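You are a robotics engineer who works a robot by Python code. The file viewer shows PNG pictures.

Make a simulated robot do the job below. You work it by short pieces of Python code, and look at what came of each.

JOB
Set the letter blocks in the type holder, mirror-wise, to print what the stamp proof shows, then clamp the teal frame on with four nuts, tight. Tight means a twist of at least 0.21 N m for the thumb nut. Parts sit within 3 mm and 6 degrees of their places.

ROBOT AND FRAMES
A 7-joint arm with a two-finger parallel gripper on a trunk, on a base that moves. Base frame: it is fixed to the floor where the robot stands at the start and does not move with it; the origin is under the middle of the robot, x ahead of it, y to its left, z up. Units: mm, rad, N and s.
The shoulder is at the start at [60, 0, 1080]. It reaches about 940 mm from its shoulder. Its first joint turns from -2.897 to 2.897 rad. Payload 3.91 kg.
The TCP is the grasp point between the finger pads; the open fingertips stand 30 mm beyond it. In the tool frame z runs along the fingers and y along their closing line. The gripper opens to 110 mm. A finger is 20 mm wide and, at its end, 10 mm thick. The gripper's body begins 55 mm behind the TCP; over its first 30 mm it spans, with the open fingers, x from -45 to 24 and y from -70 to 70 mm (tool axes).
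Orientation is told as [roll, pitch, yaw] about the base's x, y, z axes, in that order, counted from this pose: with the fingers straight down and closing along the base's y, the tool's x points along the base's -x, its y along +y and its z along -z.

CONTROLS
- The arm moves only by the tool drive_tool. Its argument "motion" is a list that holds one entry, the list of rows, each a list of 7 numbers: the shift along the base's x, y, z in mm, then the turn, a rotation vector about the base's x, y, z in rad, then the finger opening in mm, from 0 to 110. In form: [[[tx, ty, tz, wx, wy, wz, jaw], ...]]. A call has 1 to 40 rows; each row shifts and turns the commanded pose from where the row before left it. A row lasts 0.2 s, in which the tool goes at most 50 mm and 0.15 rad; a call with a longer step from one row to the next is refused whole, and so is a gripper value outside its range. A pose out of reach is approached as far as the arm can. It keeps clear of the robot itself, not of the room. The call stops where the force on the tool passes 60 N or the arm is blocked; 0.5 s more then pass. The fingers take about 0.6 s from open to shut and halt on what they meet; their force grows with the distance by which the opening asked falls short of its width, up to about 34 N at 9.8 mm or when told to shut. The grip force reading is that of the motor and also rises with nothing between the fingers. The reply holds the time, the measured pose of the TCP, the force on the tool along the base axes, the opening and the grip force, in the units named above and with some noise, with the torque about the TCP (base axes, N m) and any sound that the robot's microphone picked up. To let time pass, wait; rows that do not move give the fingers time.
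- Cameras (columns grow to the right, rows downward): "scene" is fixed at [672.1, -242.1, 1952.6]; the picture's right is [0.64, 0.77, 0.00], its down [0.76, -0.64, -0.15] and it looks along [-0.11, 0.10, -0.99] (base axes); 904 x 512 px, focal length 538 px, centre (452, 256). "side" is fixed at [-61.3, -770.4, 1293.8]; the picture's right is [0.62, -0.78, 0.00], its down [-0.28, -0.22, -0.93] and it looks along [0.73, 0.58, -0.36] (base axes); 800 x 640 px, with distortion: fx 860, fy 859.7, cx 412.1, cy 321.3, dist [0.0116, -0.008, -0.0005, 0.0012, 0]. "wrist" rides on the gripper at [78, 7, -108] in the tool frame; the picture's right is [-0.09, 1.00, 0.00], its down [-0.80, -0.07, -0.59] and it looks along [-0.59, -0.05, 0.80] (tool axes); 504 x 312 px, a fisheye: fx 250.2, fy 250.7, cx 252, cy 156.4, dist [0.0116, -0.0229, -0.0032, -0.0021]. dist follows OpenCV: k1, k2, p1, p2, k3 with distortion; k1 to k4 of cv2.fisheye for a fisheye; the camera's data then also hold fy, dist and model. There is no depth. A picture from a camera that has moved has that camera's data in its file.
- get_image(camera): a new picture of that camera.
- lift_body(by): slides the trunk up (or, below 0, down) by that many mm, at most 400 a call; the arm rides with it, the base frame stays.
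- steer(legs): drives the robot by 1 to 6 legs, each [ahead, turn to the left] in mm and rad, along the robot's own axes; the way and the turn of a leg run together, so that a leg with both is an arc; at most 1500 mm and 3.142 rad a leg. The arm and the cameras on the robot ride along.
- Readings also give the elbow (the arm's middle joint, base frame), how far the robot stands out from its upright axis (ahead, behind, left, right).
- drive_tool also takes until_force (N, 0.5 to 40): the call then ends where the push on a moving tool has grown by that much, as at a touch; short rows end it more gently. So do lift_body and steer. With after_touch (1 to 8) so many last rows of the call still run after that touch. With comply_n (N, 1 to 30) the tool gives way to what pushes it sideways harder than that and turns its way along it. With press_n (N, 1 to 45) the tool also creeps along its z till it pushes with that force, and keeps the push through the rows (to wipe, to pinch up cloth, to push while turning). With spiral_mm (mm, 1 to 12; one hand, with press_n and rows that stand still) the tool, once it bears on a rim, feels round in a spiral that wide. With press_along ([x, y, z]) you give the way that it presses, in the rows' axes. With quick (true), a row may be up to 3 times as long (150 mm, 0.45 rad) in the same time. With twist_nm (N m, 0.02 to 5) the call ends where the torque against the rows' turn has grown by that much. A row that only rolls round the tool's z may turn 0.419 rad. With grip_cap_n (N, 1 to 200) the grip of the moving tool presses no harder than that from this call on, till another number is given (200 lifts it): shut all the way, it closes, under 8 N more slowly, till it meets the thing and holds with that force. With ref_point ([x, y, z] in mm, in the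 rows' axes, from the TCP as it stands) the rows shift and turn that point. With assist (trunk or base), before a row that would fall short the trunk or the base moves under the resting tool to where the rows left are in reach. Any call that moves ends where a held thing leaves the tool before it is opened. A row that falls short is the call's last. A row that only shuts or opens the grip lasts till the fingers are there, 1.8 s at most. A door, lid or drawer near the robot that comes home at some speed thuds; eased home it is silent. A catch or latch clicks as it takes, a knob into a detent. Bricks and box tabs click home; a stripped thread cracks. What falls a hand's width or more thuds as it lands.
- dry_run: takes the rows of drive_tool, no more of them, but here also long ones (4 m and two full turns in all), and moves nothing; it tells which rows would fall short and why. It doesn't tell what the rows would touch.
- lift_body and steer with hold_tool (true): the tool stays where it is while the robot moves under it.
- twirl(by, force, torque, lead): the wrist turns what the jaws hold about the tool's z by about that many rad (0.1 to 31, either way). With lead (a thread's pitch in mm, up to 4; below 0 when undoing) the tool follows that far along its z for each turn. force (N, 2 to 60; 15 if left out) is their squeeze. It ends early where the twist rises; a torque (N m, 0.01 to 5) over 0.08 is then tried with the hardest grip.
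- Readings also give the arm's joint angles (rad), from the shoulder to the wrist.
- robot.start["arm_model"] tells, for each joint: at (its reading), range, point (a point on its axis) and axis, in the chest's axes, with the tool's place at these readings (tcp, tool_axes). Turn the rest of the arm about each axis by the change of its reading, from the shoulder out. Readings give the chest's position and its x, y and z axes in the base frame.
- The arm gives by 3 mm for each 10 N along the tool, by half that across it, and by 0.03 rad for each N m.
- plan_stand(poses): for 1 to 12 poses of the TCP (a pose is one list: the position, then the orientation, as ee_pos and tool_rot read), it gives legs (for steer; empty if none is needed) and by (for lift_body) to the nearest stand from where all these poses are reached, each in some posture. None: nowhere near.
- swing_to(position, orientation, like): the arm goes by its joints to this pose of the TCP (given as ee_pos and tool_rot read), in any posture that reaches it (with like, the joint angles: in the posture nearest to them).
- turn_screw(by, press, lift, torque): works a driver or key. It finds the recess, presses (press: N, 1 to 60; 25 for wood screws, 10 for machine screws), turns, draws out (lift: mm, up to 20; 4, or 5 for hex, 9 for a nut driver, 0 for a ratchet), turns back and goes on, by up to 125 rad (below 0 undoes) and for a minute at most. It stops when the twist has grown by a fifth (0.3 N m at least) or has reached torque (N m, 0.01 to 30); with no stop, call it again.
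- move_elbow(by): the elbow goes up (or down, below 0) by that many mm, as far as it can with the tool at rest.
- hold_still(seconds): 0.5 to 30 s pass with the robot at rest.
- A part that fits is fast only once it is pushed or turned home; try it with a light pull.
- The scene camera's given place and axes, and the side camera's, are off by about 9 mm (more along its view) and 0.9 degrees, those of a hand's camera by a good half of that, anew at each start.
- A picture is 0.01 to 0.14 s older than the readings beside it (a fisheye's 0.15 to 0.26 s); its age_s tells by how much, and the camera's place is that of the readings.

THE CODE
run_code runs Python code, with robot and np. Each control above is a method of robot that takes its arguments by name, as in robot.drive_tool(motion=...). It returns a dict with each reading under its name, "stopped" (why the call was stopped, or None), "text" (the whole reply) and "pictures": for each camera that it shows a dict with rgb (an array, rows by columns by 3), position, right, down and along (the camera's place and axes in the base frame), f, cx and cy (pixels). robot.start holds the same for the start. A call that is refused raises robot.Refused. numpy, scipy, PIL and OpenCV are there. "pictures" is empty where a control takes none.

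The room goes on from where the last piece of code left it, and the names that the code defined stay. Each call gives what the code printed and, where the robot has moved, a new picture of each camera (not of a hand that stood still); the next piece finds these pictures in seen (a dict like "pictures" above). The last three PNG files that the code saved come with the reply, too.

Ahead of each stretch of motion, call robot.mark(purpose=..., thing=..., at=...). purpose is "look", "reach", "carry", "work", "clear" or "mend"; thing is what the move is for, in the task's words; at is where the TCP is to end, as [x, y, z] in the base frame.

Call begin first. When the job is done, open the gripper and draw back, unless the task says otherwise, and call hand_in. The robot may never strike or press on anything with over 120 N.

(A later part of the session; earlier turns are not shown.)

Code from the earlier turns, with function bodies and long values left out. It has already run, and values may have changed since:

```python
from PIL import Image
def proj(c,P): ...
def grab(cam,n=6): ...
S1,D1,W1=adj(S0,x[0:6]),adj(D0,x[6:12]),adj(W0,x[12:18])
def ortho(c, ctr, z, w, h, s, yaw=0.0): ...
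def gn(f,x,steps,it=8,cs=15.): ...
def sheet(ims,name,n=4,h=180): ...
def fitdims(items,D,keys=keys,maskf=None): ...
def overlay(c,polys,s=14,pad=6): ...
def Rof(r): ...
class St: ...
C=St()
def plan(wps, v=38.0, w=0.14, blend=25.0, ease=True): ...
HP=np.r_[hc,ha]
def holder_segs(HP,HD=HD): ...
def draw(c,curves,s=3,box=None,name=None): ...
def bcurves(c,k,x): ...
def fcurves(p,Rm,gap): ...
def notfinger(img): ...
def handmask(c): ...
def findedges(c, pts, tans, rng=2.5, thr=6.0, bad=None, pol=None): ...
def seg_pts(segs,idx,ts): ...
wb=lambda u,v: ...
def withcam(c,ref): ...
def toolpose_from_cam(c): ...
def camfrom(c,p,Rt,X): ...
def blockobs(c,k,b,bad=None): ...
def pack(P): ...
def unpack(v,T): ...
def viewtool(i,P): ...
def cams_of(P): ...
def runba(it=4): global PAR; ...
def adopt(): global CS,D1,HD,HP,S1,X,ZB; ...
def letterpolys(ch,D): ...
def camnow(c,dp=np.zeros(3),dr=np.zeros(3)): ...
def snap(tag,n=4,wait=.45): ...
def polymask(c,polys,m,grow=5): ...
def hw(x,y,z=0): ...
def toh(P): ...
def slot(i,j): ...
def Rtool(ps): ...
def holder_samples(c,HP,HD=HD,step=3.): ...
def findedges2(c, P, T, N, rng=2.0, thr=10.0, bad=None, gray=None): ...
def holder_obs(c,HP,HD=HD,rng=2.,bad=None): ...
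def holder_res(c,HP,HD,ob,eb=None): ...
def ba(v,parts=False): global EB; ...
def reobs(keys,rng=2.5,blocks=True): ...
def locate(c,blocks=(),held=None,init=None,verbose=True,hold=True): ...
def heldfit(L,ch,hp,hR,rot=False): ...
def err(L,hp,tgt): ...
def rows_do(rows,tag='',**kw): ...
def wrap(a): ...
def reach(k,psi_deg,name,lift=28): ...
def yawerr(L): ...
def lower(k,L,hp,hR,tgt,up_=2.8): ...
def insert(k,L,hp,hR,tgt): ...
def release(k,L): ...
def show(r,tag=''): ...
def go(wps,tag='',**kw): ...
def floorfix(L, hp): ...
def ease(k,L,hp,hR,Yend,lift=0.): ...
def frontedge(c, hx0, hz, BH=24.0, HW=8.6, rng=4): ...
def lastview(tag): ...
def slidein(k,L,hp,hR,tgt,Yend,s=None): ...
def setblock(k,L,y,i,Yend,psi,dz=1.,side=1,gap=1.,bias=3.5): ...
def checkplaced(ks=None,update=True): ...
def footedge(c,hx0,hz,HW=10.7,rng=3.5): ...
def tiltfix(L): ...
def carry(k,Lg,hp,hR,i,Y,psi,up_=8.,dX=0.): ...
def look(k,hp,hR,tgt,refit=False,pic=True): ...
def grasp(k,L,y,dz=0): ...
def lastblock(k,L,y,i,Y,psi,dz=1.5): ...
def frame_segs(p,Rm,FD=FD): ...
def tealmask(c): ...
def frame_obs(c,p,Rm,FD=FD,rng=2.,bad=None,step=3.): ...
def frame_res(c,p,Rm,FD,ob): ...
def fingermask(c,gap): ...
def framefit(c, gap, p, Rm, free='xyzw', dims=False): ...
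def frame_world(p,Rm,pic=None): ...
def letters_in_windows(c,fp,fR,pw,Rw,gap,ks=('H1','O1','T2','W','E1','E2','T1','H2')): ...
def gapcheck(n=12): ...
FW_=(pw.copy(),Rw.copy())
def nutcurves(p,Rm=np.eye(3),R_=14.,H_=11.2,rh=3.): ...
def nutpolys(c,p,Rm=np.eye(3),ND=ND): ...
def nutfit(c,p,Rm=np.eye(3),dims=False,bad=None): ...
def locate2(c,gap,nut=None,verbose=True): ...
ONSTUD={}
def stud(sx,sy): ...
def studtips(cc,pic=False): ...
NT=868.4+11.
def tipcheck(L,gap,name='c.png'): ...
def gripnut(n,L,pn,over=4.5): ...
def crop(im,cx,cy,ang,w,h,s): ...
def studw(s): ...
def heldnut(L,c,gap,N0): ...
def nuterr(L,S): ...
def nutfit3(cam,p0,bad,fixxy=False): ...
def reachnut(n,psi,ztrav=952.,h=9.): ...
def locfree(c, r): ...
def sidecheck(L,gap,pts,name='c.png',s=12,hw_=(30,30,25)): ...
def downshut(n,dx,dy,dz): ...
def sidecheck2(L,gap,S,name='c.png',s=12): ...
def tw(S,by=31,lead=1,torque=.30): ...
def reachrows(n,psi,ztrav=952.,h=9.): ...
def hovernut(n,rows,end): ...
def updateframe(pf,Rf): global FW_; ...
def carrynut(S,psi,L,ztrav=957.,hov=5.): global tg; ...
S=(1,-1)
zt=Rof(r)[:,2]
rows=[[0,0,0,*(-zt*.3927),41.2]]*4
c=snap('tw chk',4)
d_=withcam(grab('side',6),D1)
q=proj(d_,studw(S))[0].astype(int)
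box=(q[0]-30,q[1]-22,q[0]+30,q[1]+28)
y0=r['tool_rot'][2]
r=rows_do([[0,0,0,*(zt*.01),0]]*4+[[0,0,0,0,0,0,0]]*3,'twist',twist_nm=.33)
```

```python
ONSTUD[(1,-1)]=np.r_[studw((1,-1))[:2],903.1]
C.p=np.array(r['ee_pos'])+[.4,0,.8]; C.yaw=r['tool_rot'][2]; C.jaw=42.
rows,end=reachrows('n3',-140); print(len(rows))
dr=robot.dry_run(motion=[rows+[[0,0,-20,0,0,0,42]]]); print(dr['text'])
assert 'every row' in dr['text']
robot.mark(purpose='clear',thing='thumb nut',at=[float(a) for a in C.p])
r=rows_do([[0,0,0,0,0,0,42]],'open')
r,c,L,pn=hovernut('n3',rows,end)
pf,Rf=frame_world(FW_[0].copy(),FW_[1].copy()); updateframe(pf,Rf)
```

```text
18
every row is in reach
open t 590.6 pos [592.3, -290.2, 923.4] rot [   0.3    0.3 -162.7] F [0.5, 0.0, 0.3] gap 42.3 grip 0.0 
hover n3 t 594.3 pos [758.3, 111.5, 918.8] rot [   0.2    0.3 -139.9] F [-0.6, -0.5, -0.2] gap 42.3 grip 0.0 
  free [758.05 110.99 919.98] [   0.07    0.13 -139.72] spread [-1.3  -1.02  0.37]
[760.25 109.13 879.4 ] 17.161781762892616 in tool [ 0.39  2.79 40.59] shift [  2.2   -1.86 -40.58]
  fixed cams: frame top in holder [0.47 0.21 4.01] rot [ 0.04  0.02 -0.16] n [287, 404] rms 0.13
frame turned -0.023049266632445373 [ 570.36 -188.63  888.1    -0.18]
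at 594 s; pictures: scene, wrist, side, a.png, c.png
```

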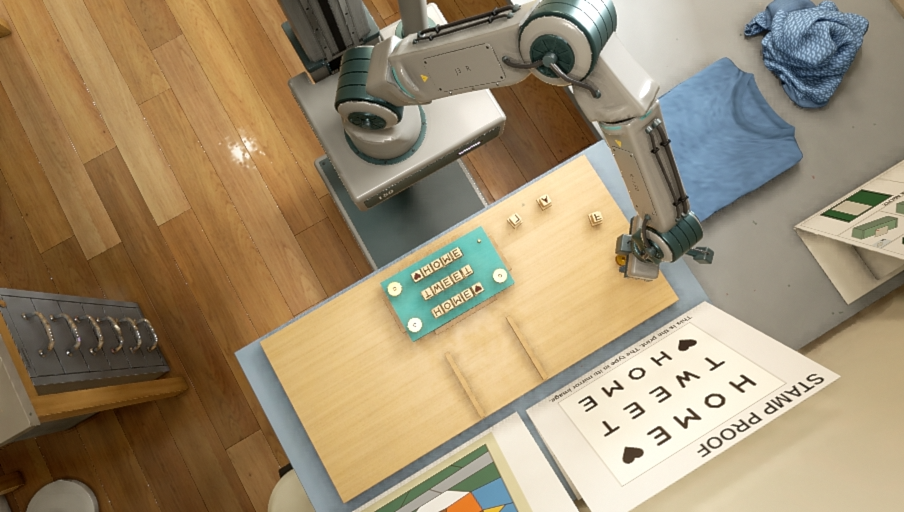

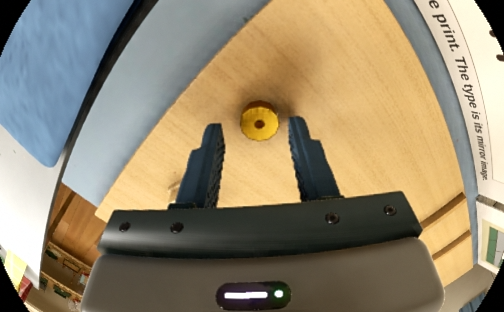

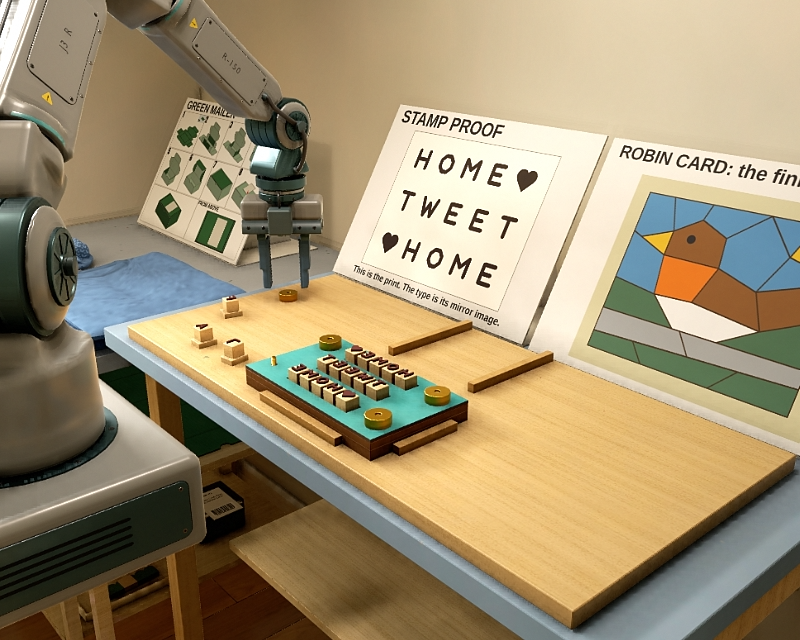

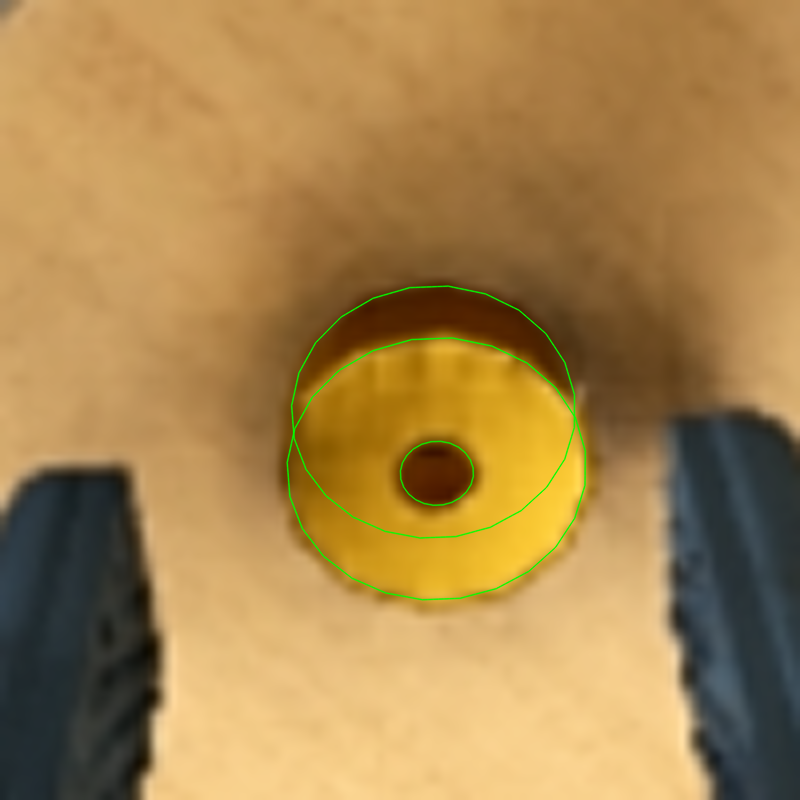

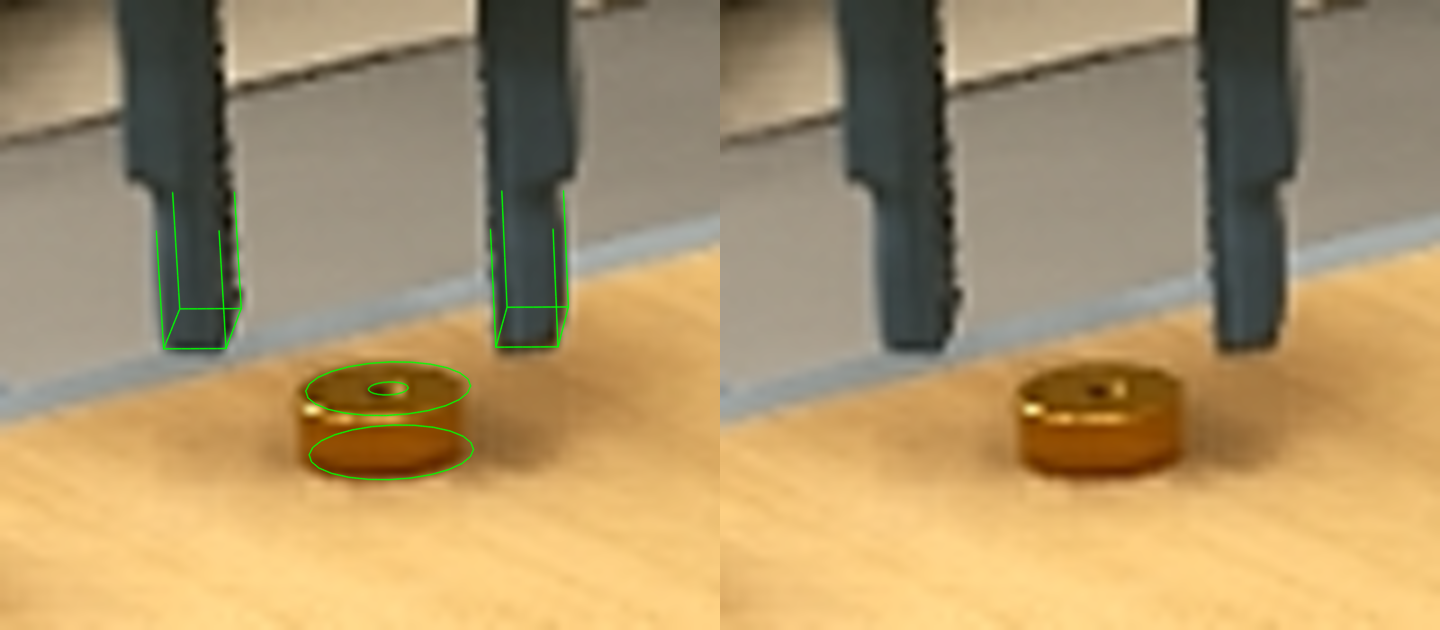

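```python
r=downshut('n3',1.6,-1.6,-17.5)
c=snap('n3 held',4); L=locfree(c,r)
bad=fingermask(c,r['finger_gap'])
pn,e,nd=nutfit(L['cam'],np.r_[L['p'][:2],NT],bad=bad); NUT=L['R'].T@(pn-L['p']); print(pn,e,NUT)
draw(L['cam'],nutcurves(pn,R_=13.1,H_=11,rh=3.2)+fcurves(L['p'],L['R'],27.3),8,(205,85,305,185),'a.png')
d_=sidecheck(L,r['finger_gap']+1,[pn])
```

```text
grip n3 t 596.4 pos [759.8, 109.0, 900.4] rot [   0.2    0.3 -139.9] F [0.3, 1.1, 0.1] gap 26.5 grip 34.0 
  free [759.84 108.13 901.8 ] [   0.1     0.18 -139.78] spread [-0.73 -1.74  0.79]
[759.68 108.87 879.4 ] 13.883903719556242 [ 0.29 -0.71 22.4 ]
at 596 s; pictures: scene, wrist, side, a.png, c.png
```

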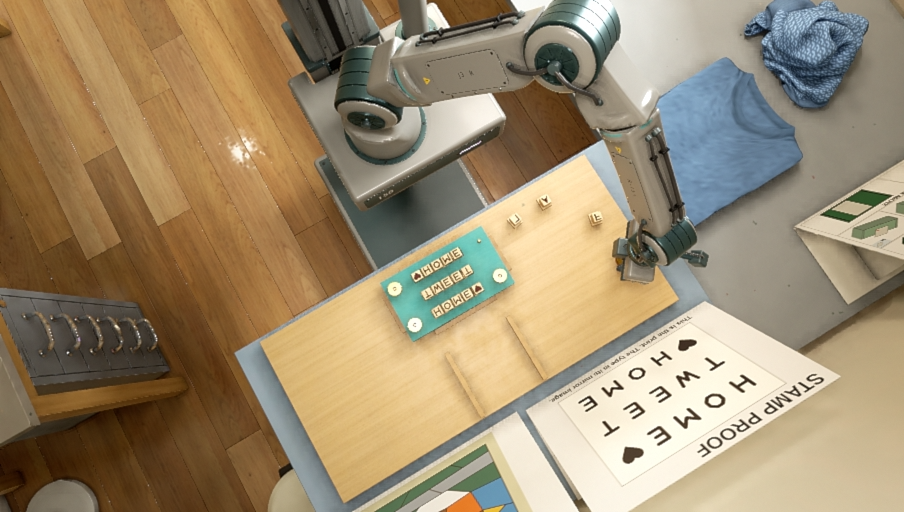

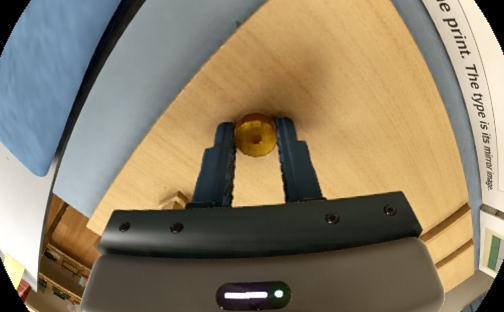

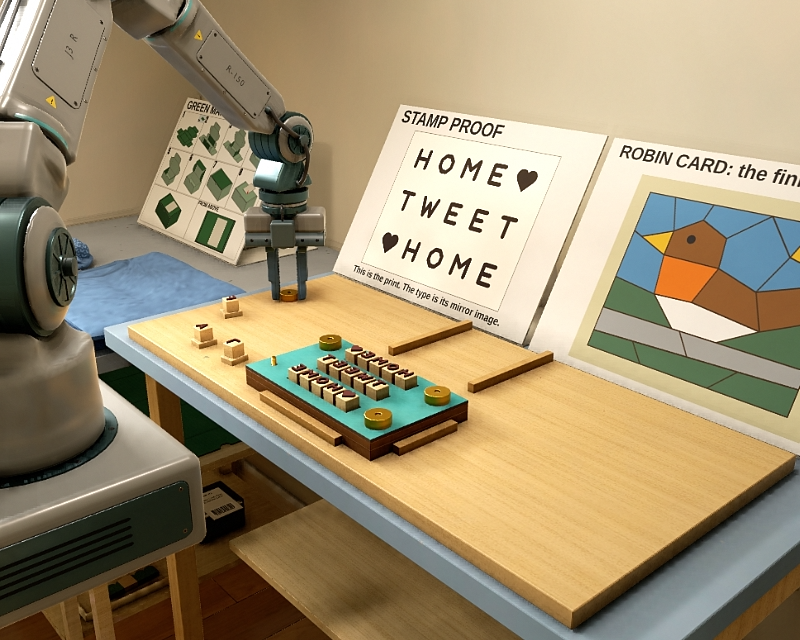

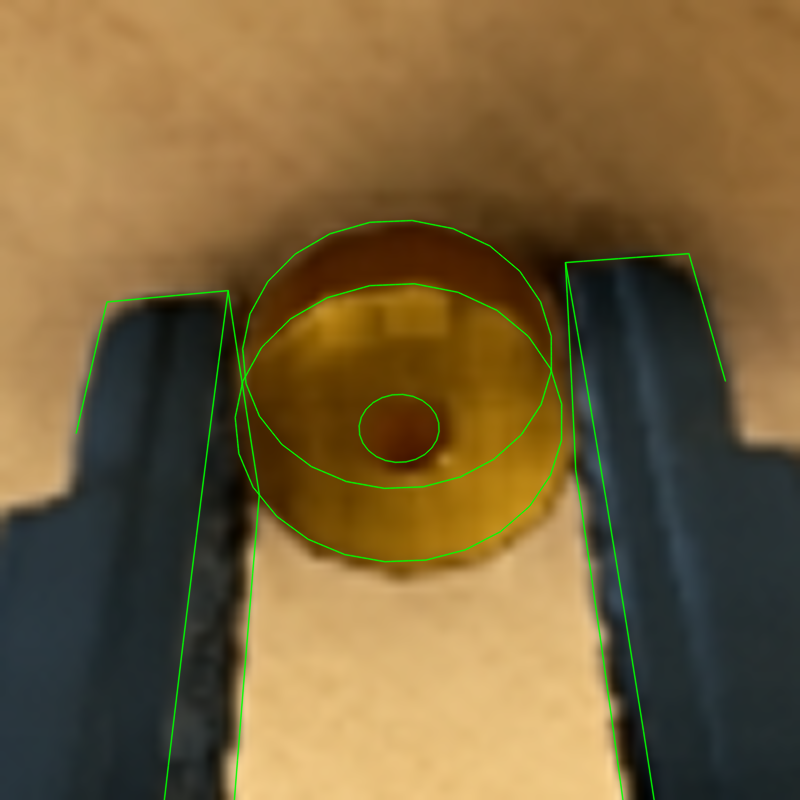

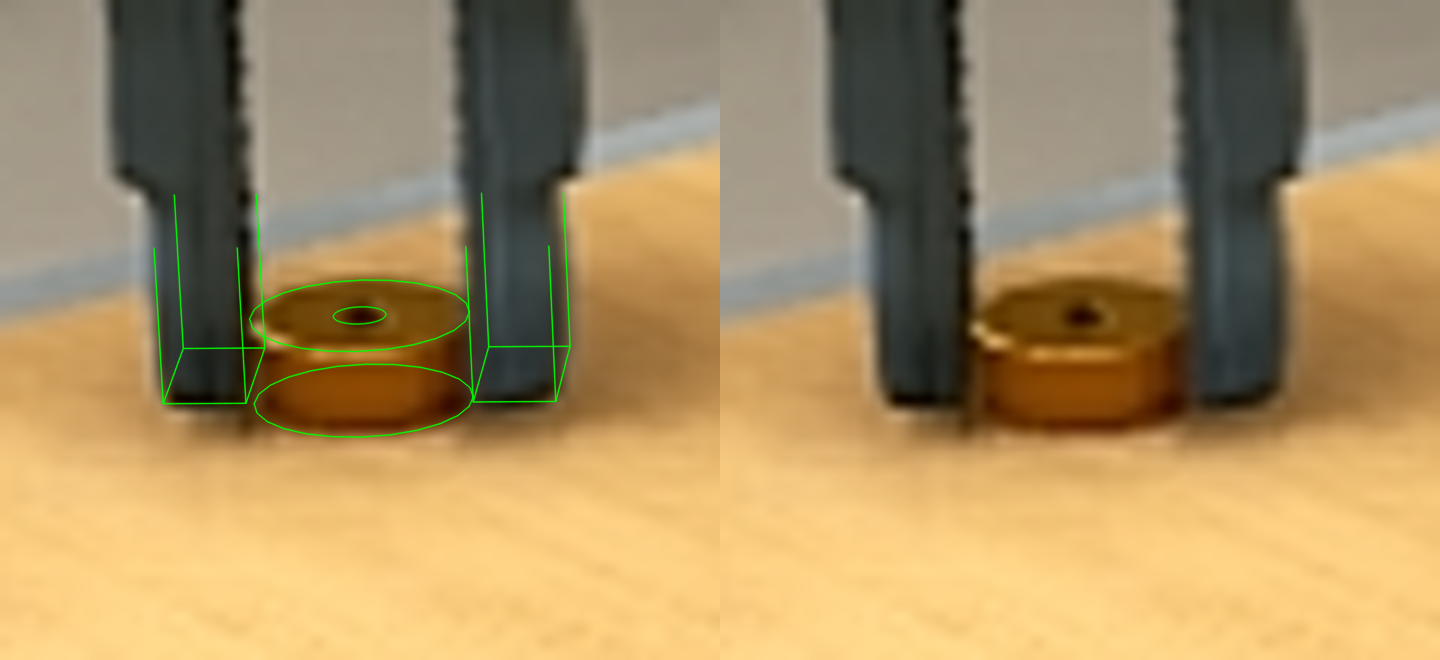

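```python
NUT=np.r_[0.05,-.05,22.0]
S=(-1,1)
r,c,L=carrynut(S,-140,L)
```

```text
carry t 599.6 pos [550.6, -89.0, 939.3] rot [   0.2    0.3 -140.2] F [-0.3, -0.5, -1.4] gap 26.5 grip 33.3 
  loc [550.82 -88.67 940.93] [   0.1     0.14 -139.99] d [ 1.03 -0.61 -1.    0.    0.06  0.28] n [109  16  61   0] 0.28
held (array([-0.77, -0.17, 22.  ]), np.float64(11.293574266447365)) err [-2.63  0.3  -6.02]
at 600 s; pictures: scene, wrist, side, a.png, c.png
```

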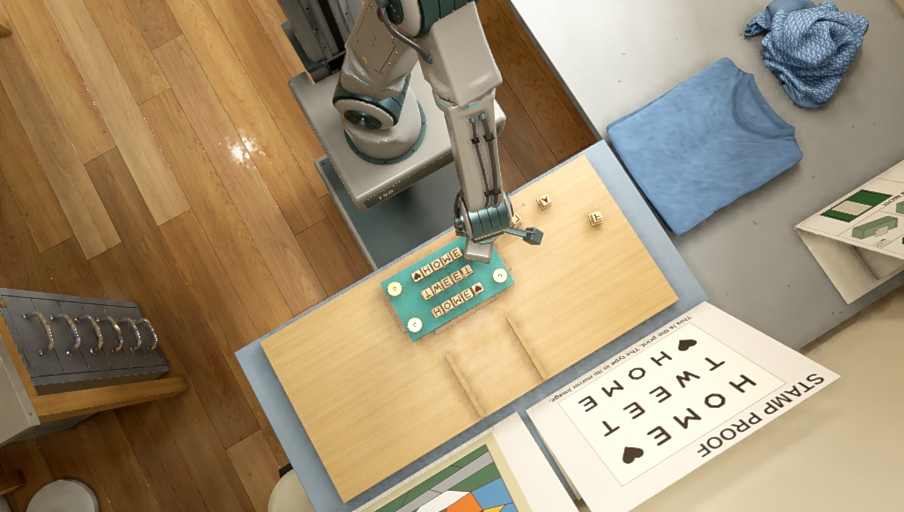

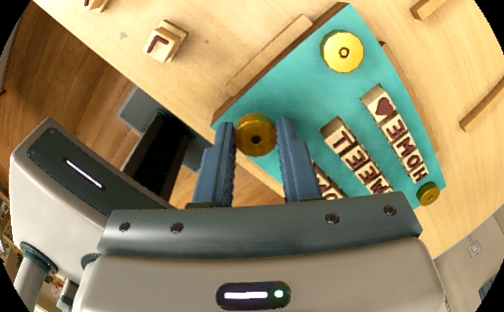

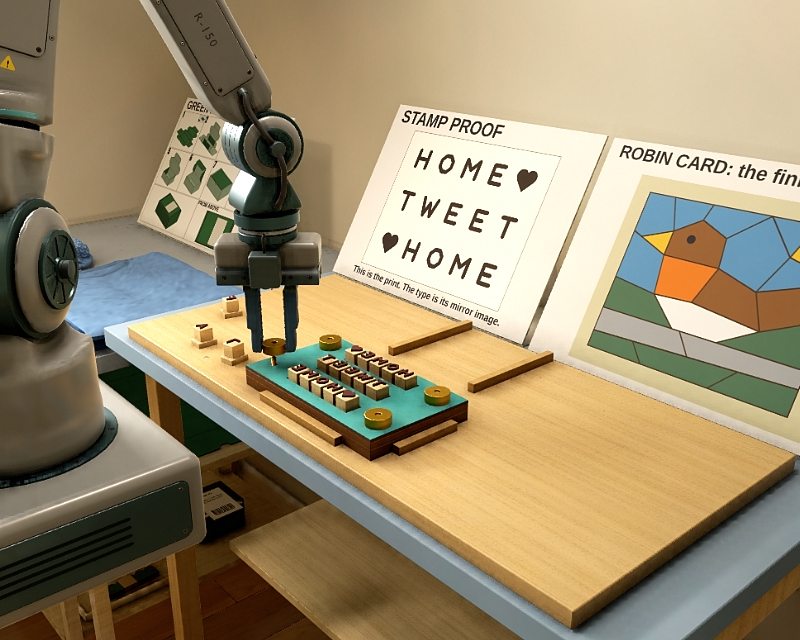

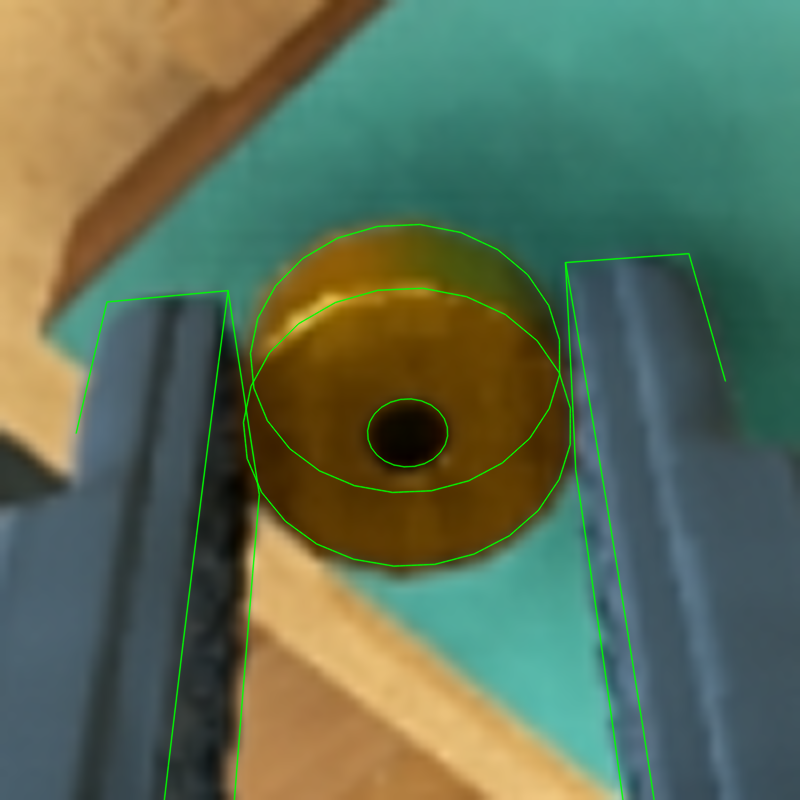

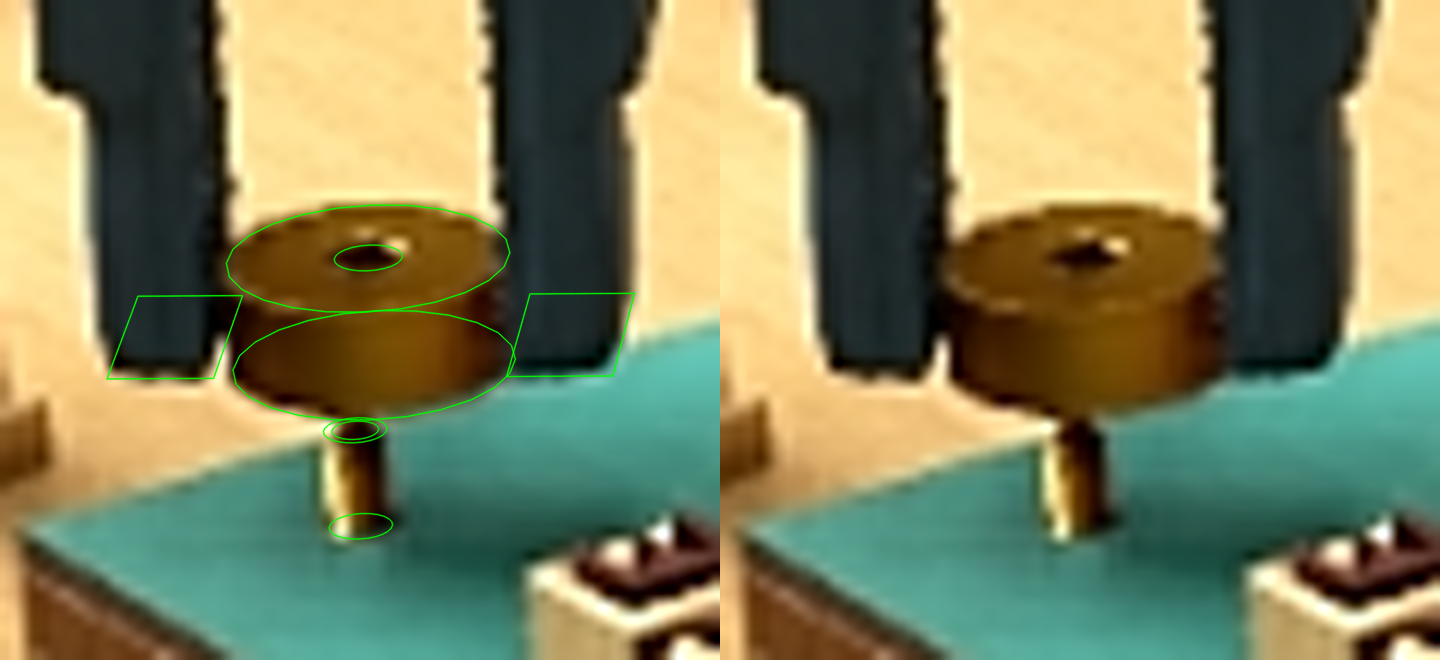

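```python
NUT=np.r_[-.25,-.1,22.0]
robot.mark(purpose='work',thing='thumb nut',at=[float(a) for a in studw(S)+[0,0,24]])
r=rows_do([[-2.45,.45,-.5,0,0,0,0]]+[[0,0,0,0,0,0,0]]*6,'seat n3',press_n=5); print(r['mean force'],r['ft_torque'])
c=snap('n3 seat',4); L=locate2(c,r['finger_gap'],nut=NUT); print(nuterr(L,S),heldnut(L,c,r['finger_gap'],NUT))
sidecheck2(L,r['finger_gap']+1,S)
```

```text
seat n3 t 601.3 pos [548.5, -87.8, 929.7] rot [   0.3    0.3 -140.3] F [-0.8, 0.2, -0.6] gap 26.5 grip 33.9 
[0.01, -0.15, -0.55] [0.0, 0.02, 0.01]
  loc [548.47 -88.3  932.01] [   0.05    0.15 -140.28] d [ 1.83 -1.78  2.21  0.05  0.03  0.02] n [106  17  57   0] 0.11
[-0.01  0.07  2.9 ] (array([-0.65, -0.15, 22.  ]), np.float64(11.63656318010535))
at 601 s; pictures: scene, wrist, side, c.png
```

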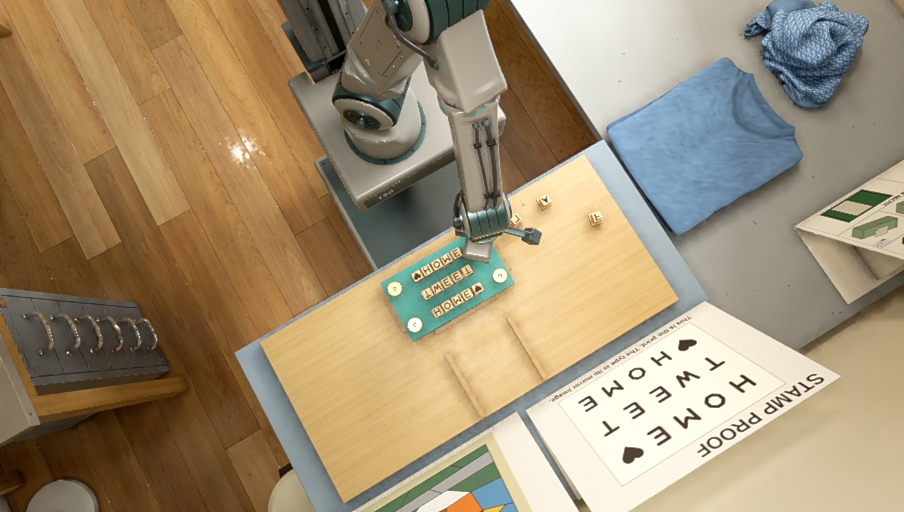

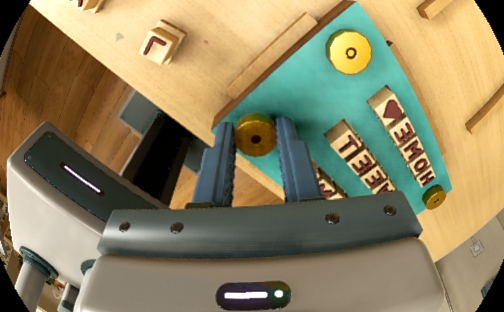

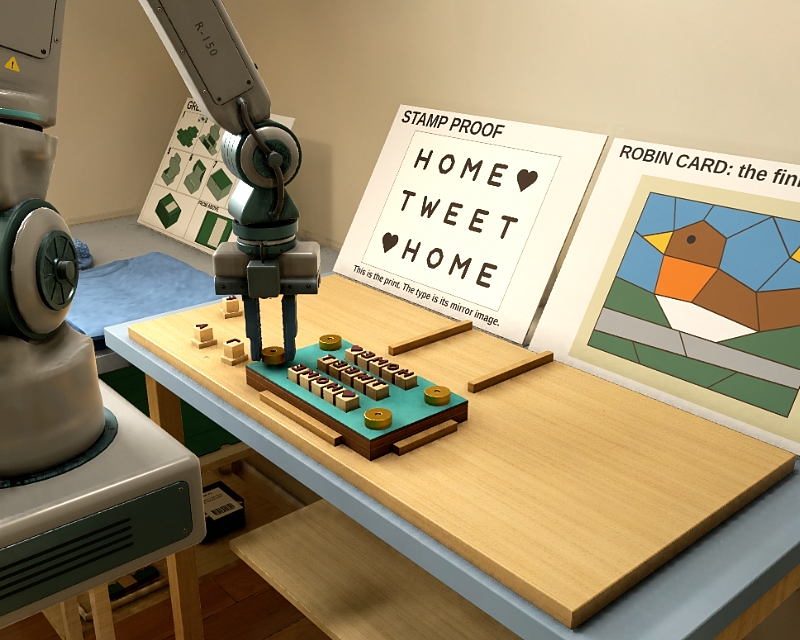

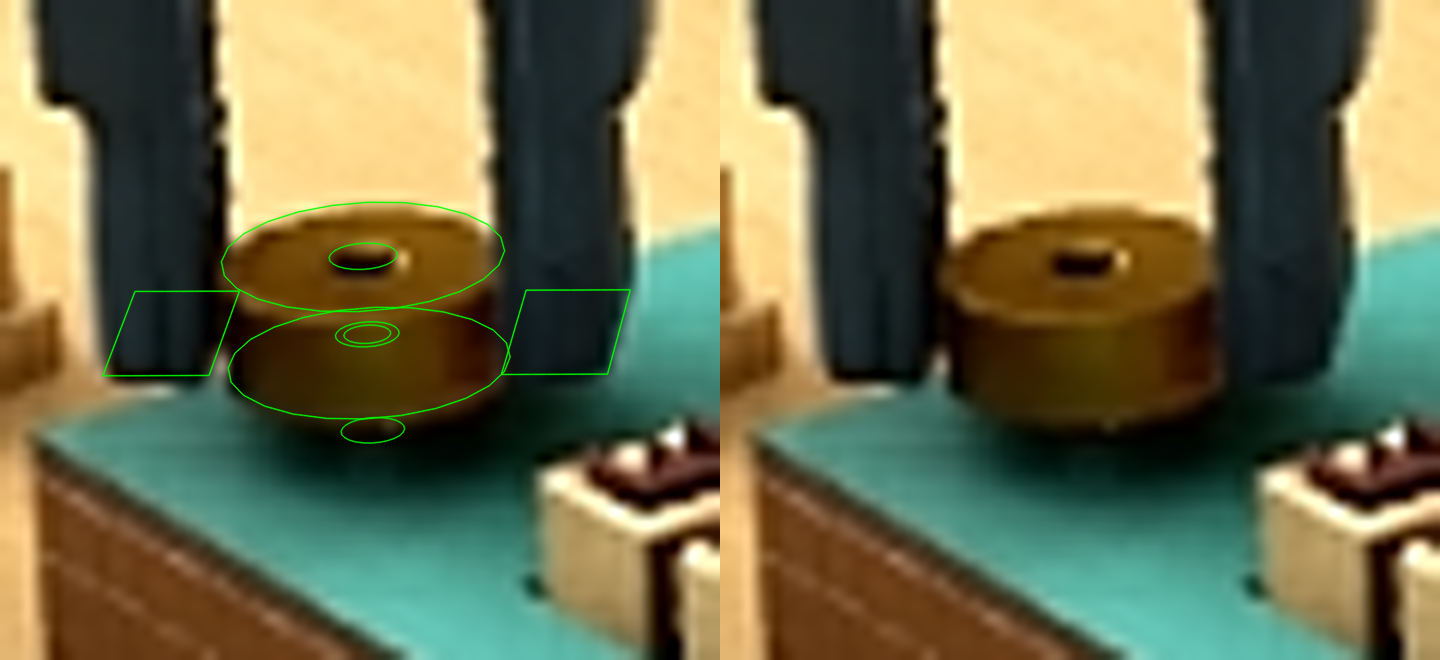

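```python
r=rows_do([[0,0,0,0,0,0,0]]*2,'seat n3',press_n=4); print(r.get('mean force'),r['ft_torque'])
r,c,L=tw(S,lead=.8)
```

```text
seat n3 t 602.1 pos [548.0, -88.4, 927.5] rot [   0.4    0.3 -140.3] F [-1.3, 0.0, 3.9] gap 26.5 grip 34.2 
[-0.13, -0.23, 0.55] [-0.05, 0.01, -0.01]
twirl t 668.7 pos [546.9, -88.2, 926.2] rot [  0.4   0.7 139.7] F [0.2, -0.3, 0.9] gap 41.6 grip 0.0 
    ['fingers rolled: 20.246', 'strokes: 7']
   j [-1.143, 0.461, -1.1, 2.508, 0.817, 0.557, 3.026] [383.3, 50.2, 1410.9]
  loc [548.62 -88.35 927.36] [  0.18   0.49 139.55] d [ 1.5  -0.43  0.52  0.04  0.03 -0.01] n [10 82 35  0] 0.13
   nut top 903.3903072670777 (seated 903.1)  tips over frame 5.214560242135349
at 669 s; pictures: scene, wrist, side, a.png
```

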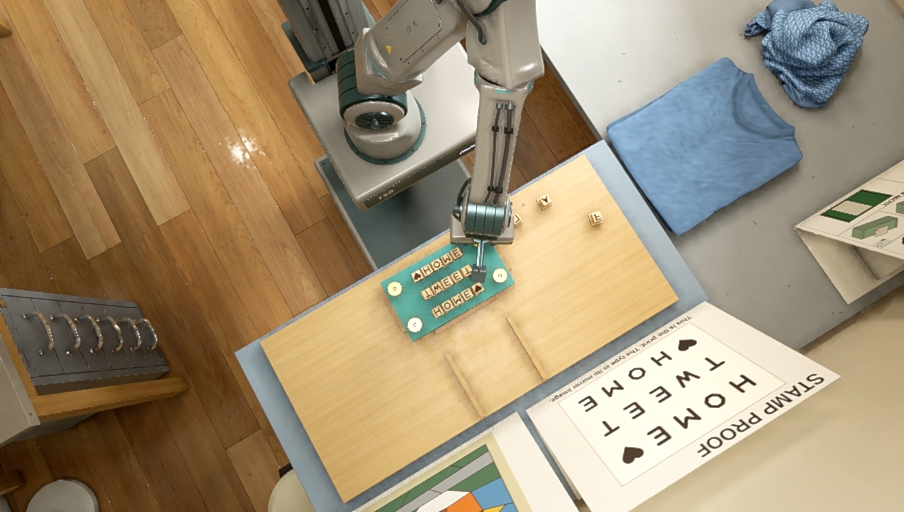

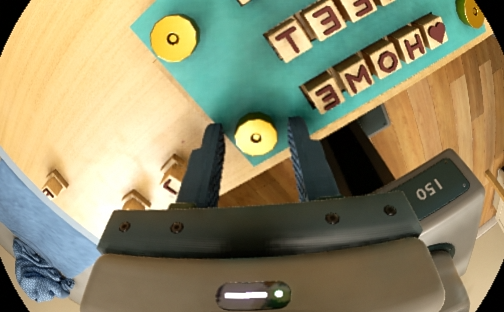

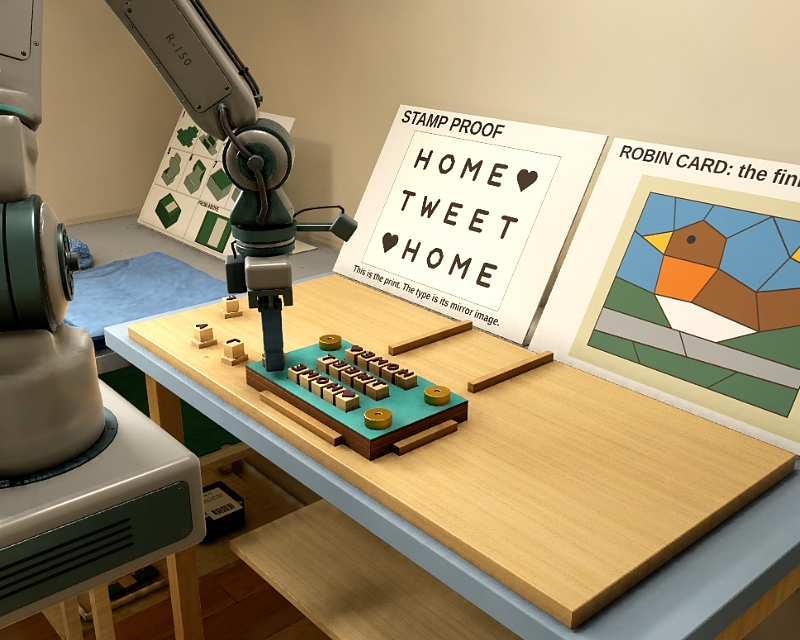

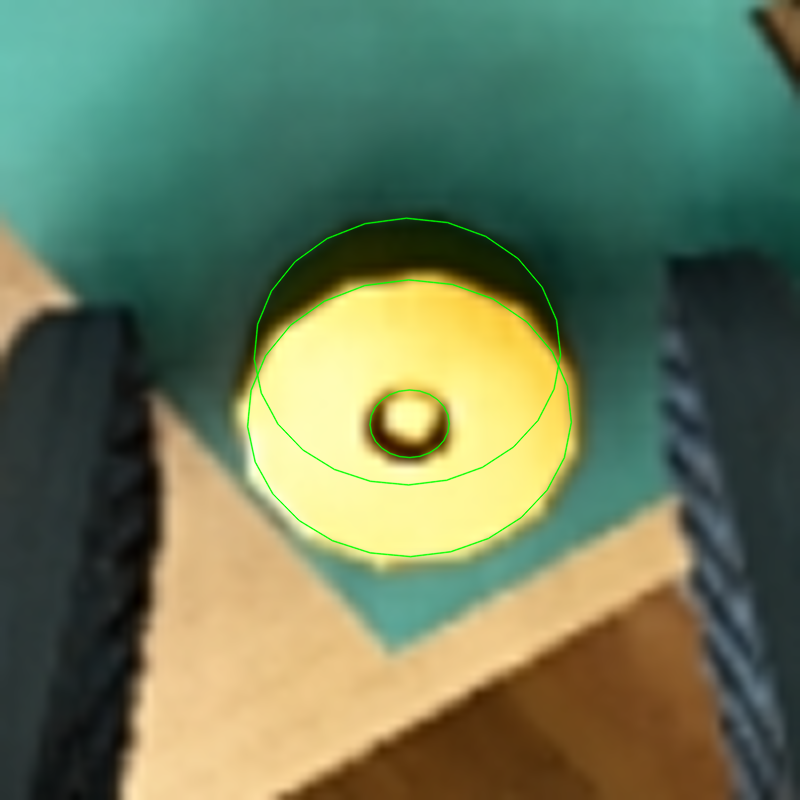

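```python
r=rows_do([[0,0,-1.5,0,0,0,41.6]],'lower')
r,c,L=tw(S,by=12,lead=.8)
```

```text
lower t 669.3 pos [547.7, -88.2, 925.5] rot [  0.4   0.7 139.6] F [-0.7, -0.3, 0.4] gap 41.6 grip 0.1 
twirl t 701.4 pos [548.0, -87.6, 923.7] rot [  0.7   0.3 177. ] F [-0.6, 0.2, 0.1] gap 41.3 grip 0.1 STOP the twist at the wrist rose to the torque asked for
    ['fingers rolled: 5.585', 'strokes: 4', 'stopped: the twist at the wrist rose to the torque asked for']
   j [-1.002, 0.382, -0.925, 2.508, 0.667, 0.483, 2.52] [386.2, 15.7, 1423.8]
  loc [548.54 -88.13 924.43] [  0.5    0.11 177.03] d [ 0.34 -1.25  0.31  0.1   0.04  0.01] n [17 89 36 24] 0.27
   nut top 902.1619575630772 (seated 903.1)  tips over frame 2.2847786740941274
at 701 s; pictures: scene, wrist, side, a.png
```

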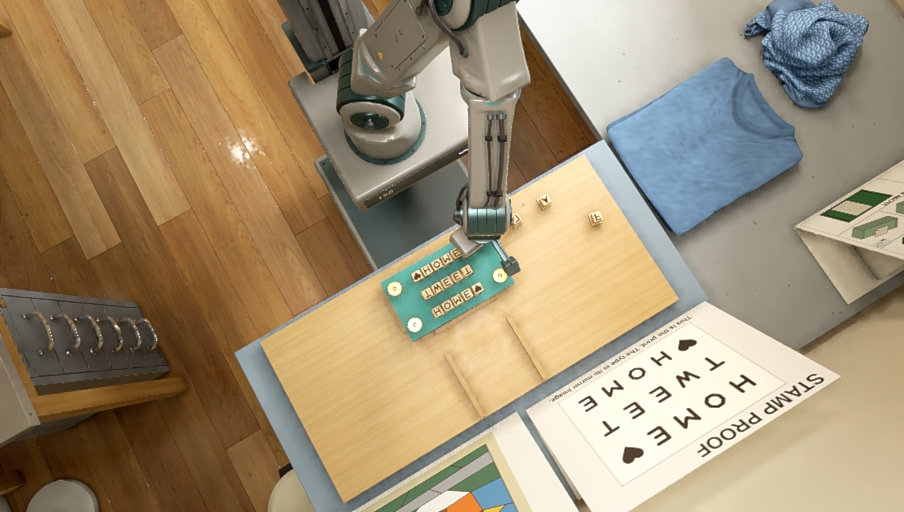

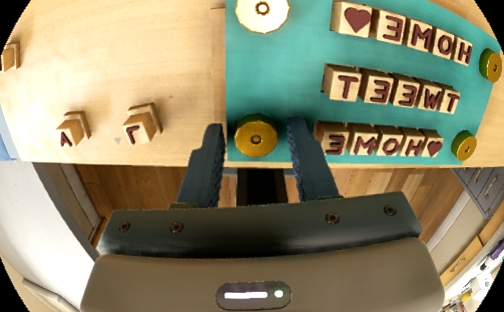

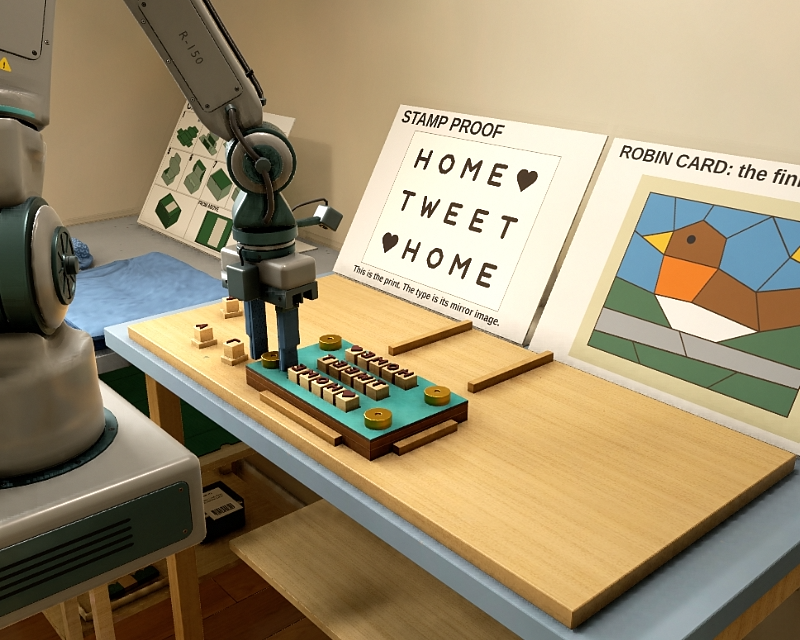

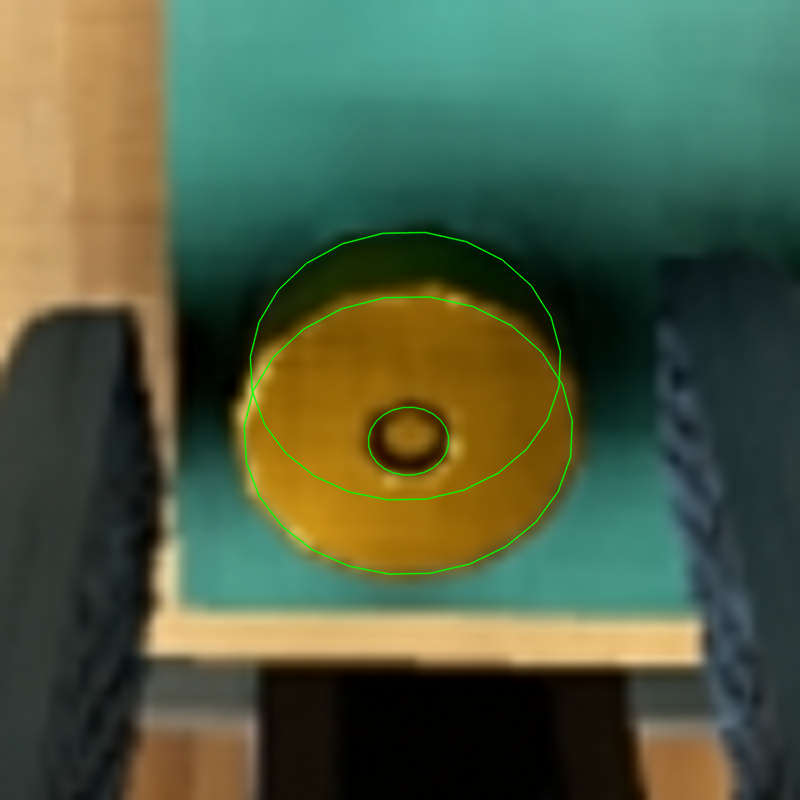

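```python
ONSTUD[(-1,1)]=np.r_[studw((-1,1))[:2],903.1]
C.p=L['p'].copy(); C.yaw=L['yaw']; C.jaw=41.5
dest=np.r_[560,30,1060.]
rows,end=plan([((*C.p[:2],975),C.yaw,42),(dest,C.yaw,60)],v=34,blend=20)
dr=robot.dry_run(motion=[rows]); print(dr['text']); assert 'every row' in dr['text']
robot.mark(purpose='clear',thing='thumb nut',at=[float(a) for a in dest])
r=rows_do(rows+[[0,0,0,0,0,0,60]],'draw back')
pf,Rf=frame_world(FW_[0].copy(),FW_[1].copy()); updateframe(pf,Rf)
d_=withcam(grab('side',8),D1); s_=withcam(grab('scene',8),S1)
cv=[]
for s in ONSTUD: cv+=nutcurves(ONSTUD[s],R_=13.3,H_=11,rh=3.2)
Image.fromarray(np.vstack([draw(d_,cv,5,(230,320,490,470)),draw(d_,[],5,(230,320,490,470))])).save('a.png')
Image.fromarray(ortho(s_,HP[:2],905,280,170,5,HP[3])).save('b.png')
for s in ONSTUD:
    print(s,nutfit3(d_,ONSTUD[s],np.zeros((640,800),bool),True))
```

```text
every row is in reach
draw back t 703.6 pos [557.2, 30.7, 1060.5] rot [  0.9   0.2 177.2] F [-1.1, 0.3, -0.6] gap 60.4 grip 0.1 
  fixed cams: frame top in holder [ 0.52 -0.27  4.01] rot [ 0.04  0.02 -0.15] n [292, 393] rms 0.13
frame turned -0.014900856764748832 [ 570.38 -188.61  888.1    -0.18]
(1, 1) (array([ 627.04, -102.71,  903.12]), np.float64(17.09862887801382))
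(-1, -1) (array([ 514.58, -274.88,  902.71]), np.float64(15.664431355568247))
(1, -1) (array([ 593.03, -289.02,  902.68]), np.float64(15.685731966728257))
(-1, 1) (array([548.34, -88.27, 903.08]), np.float64(18.308456525730623))
at 704 s; pictures: scene, wrist, side, a.png, b.png
```

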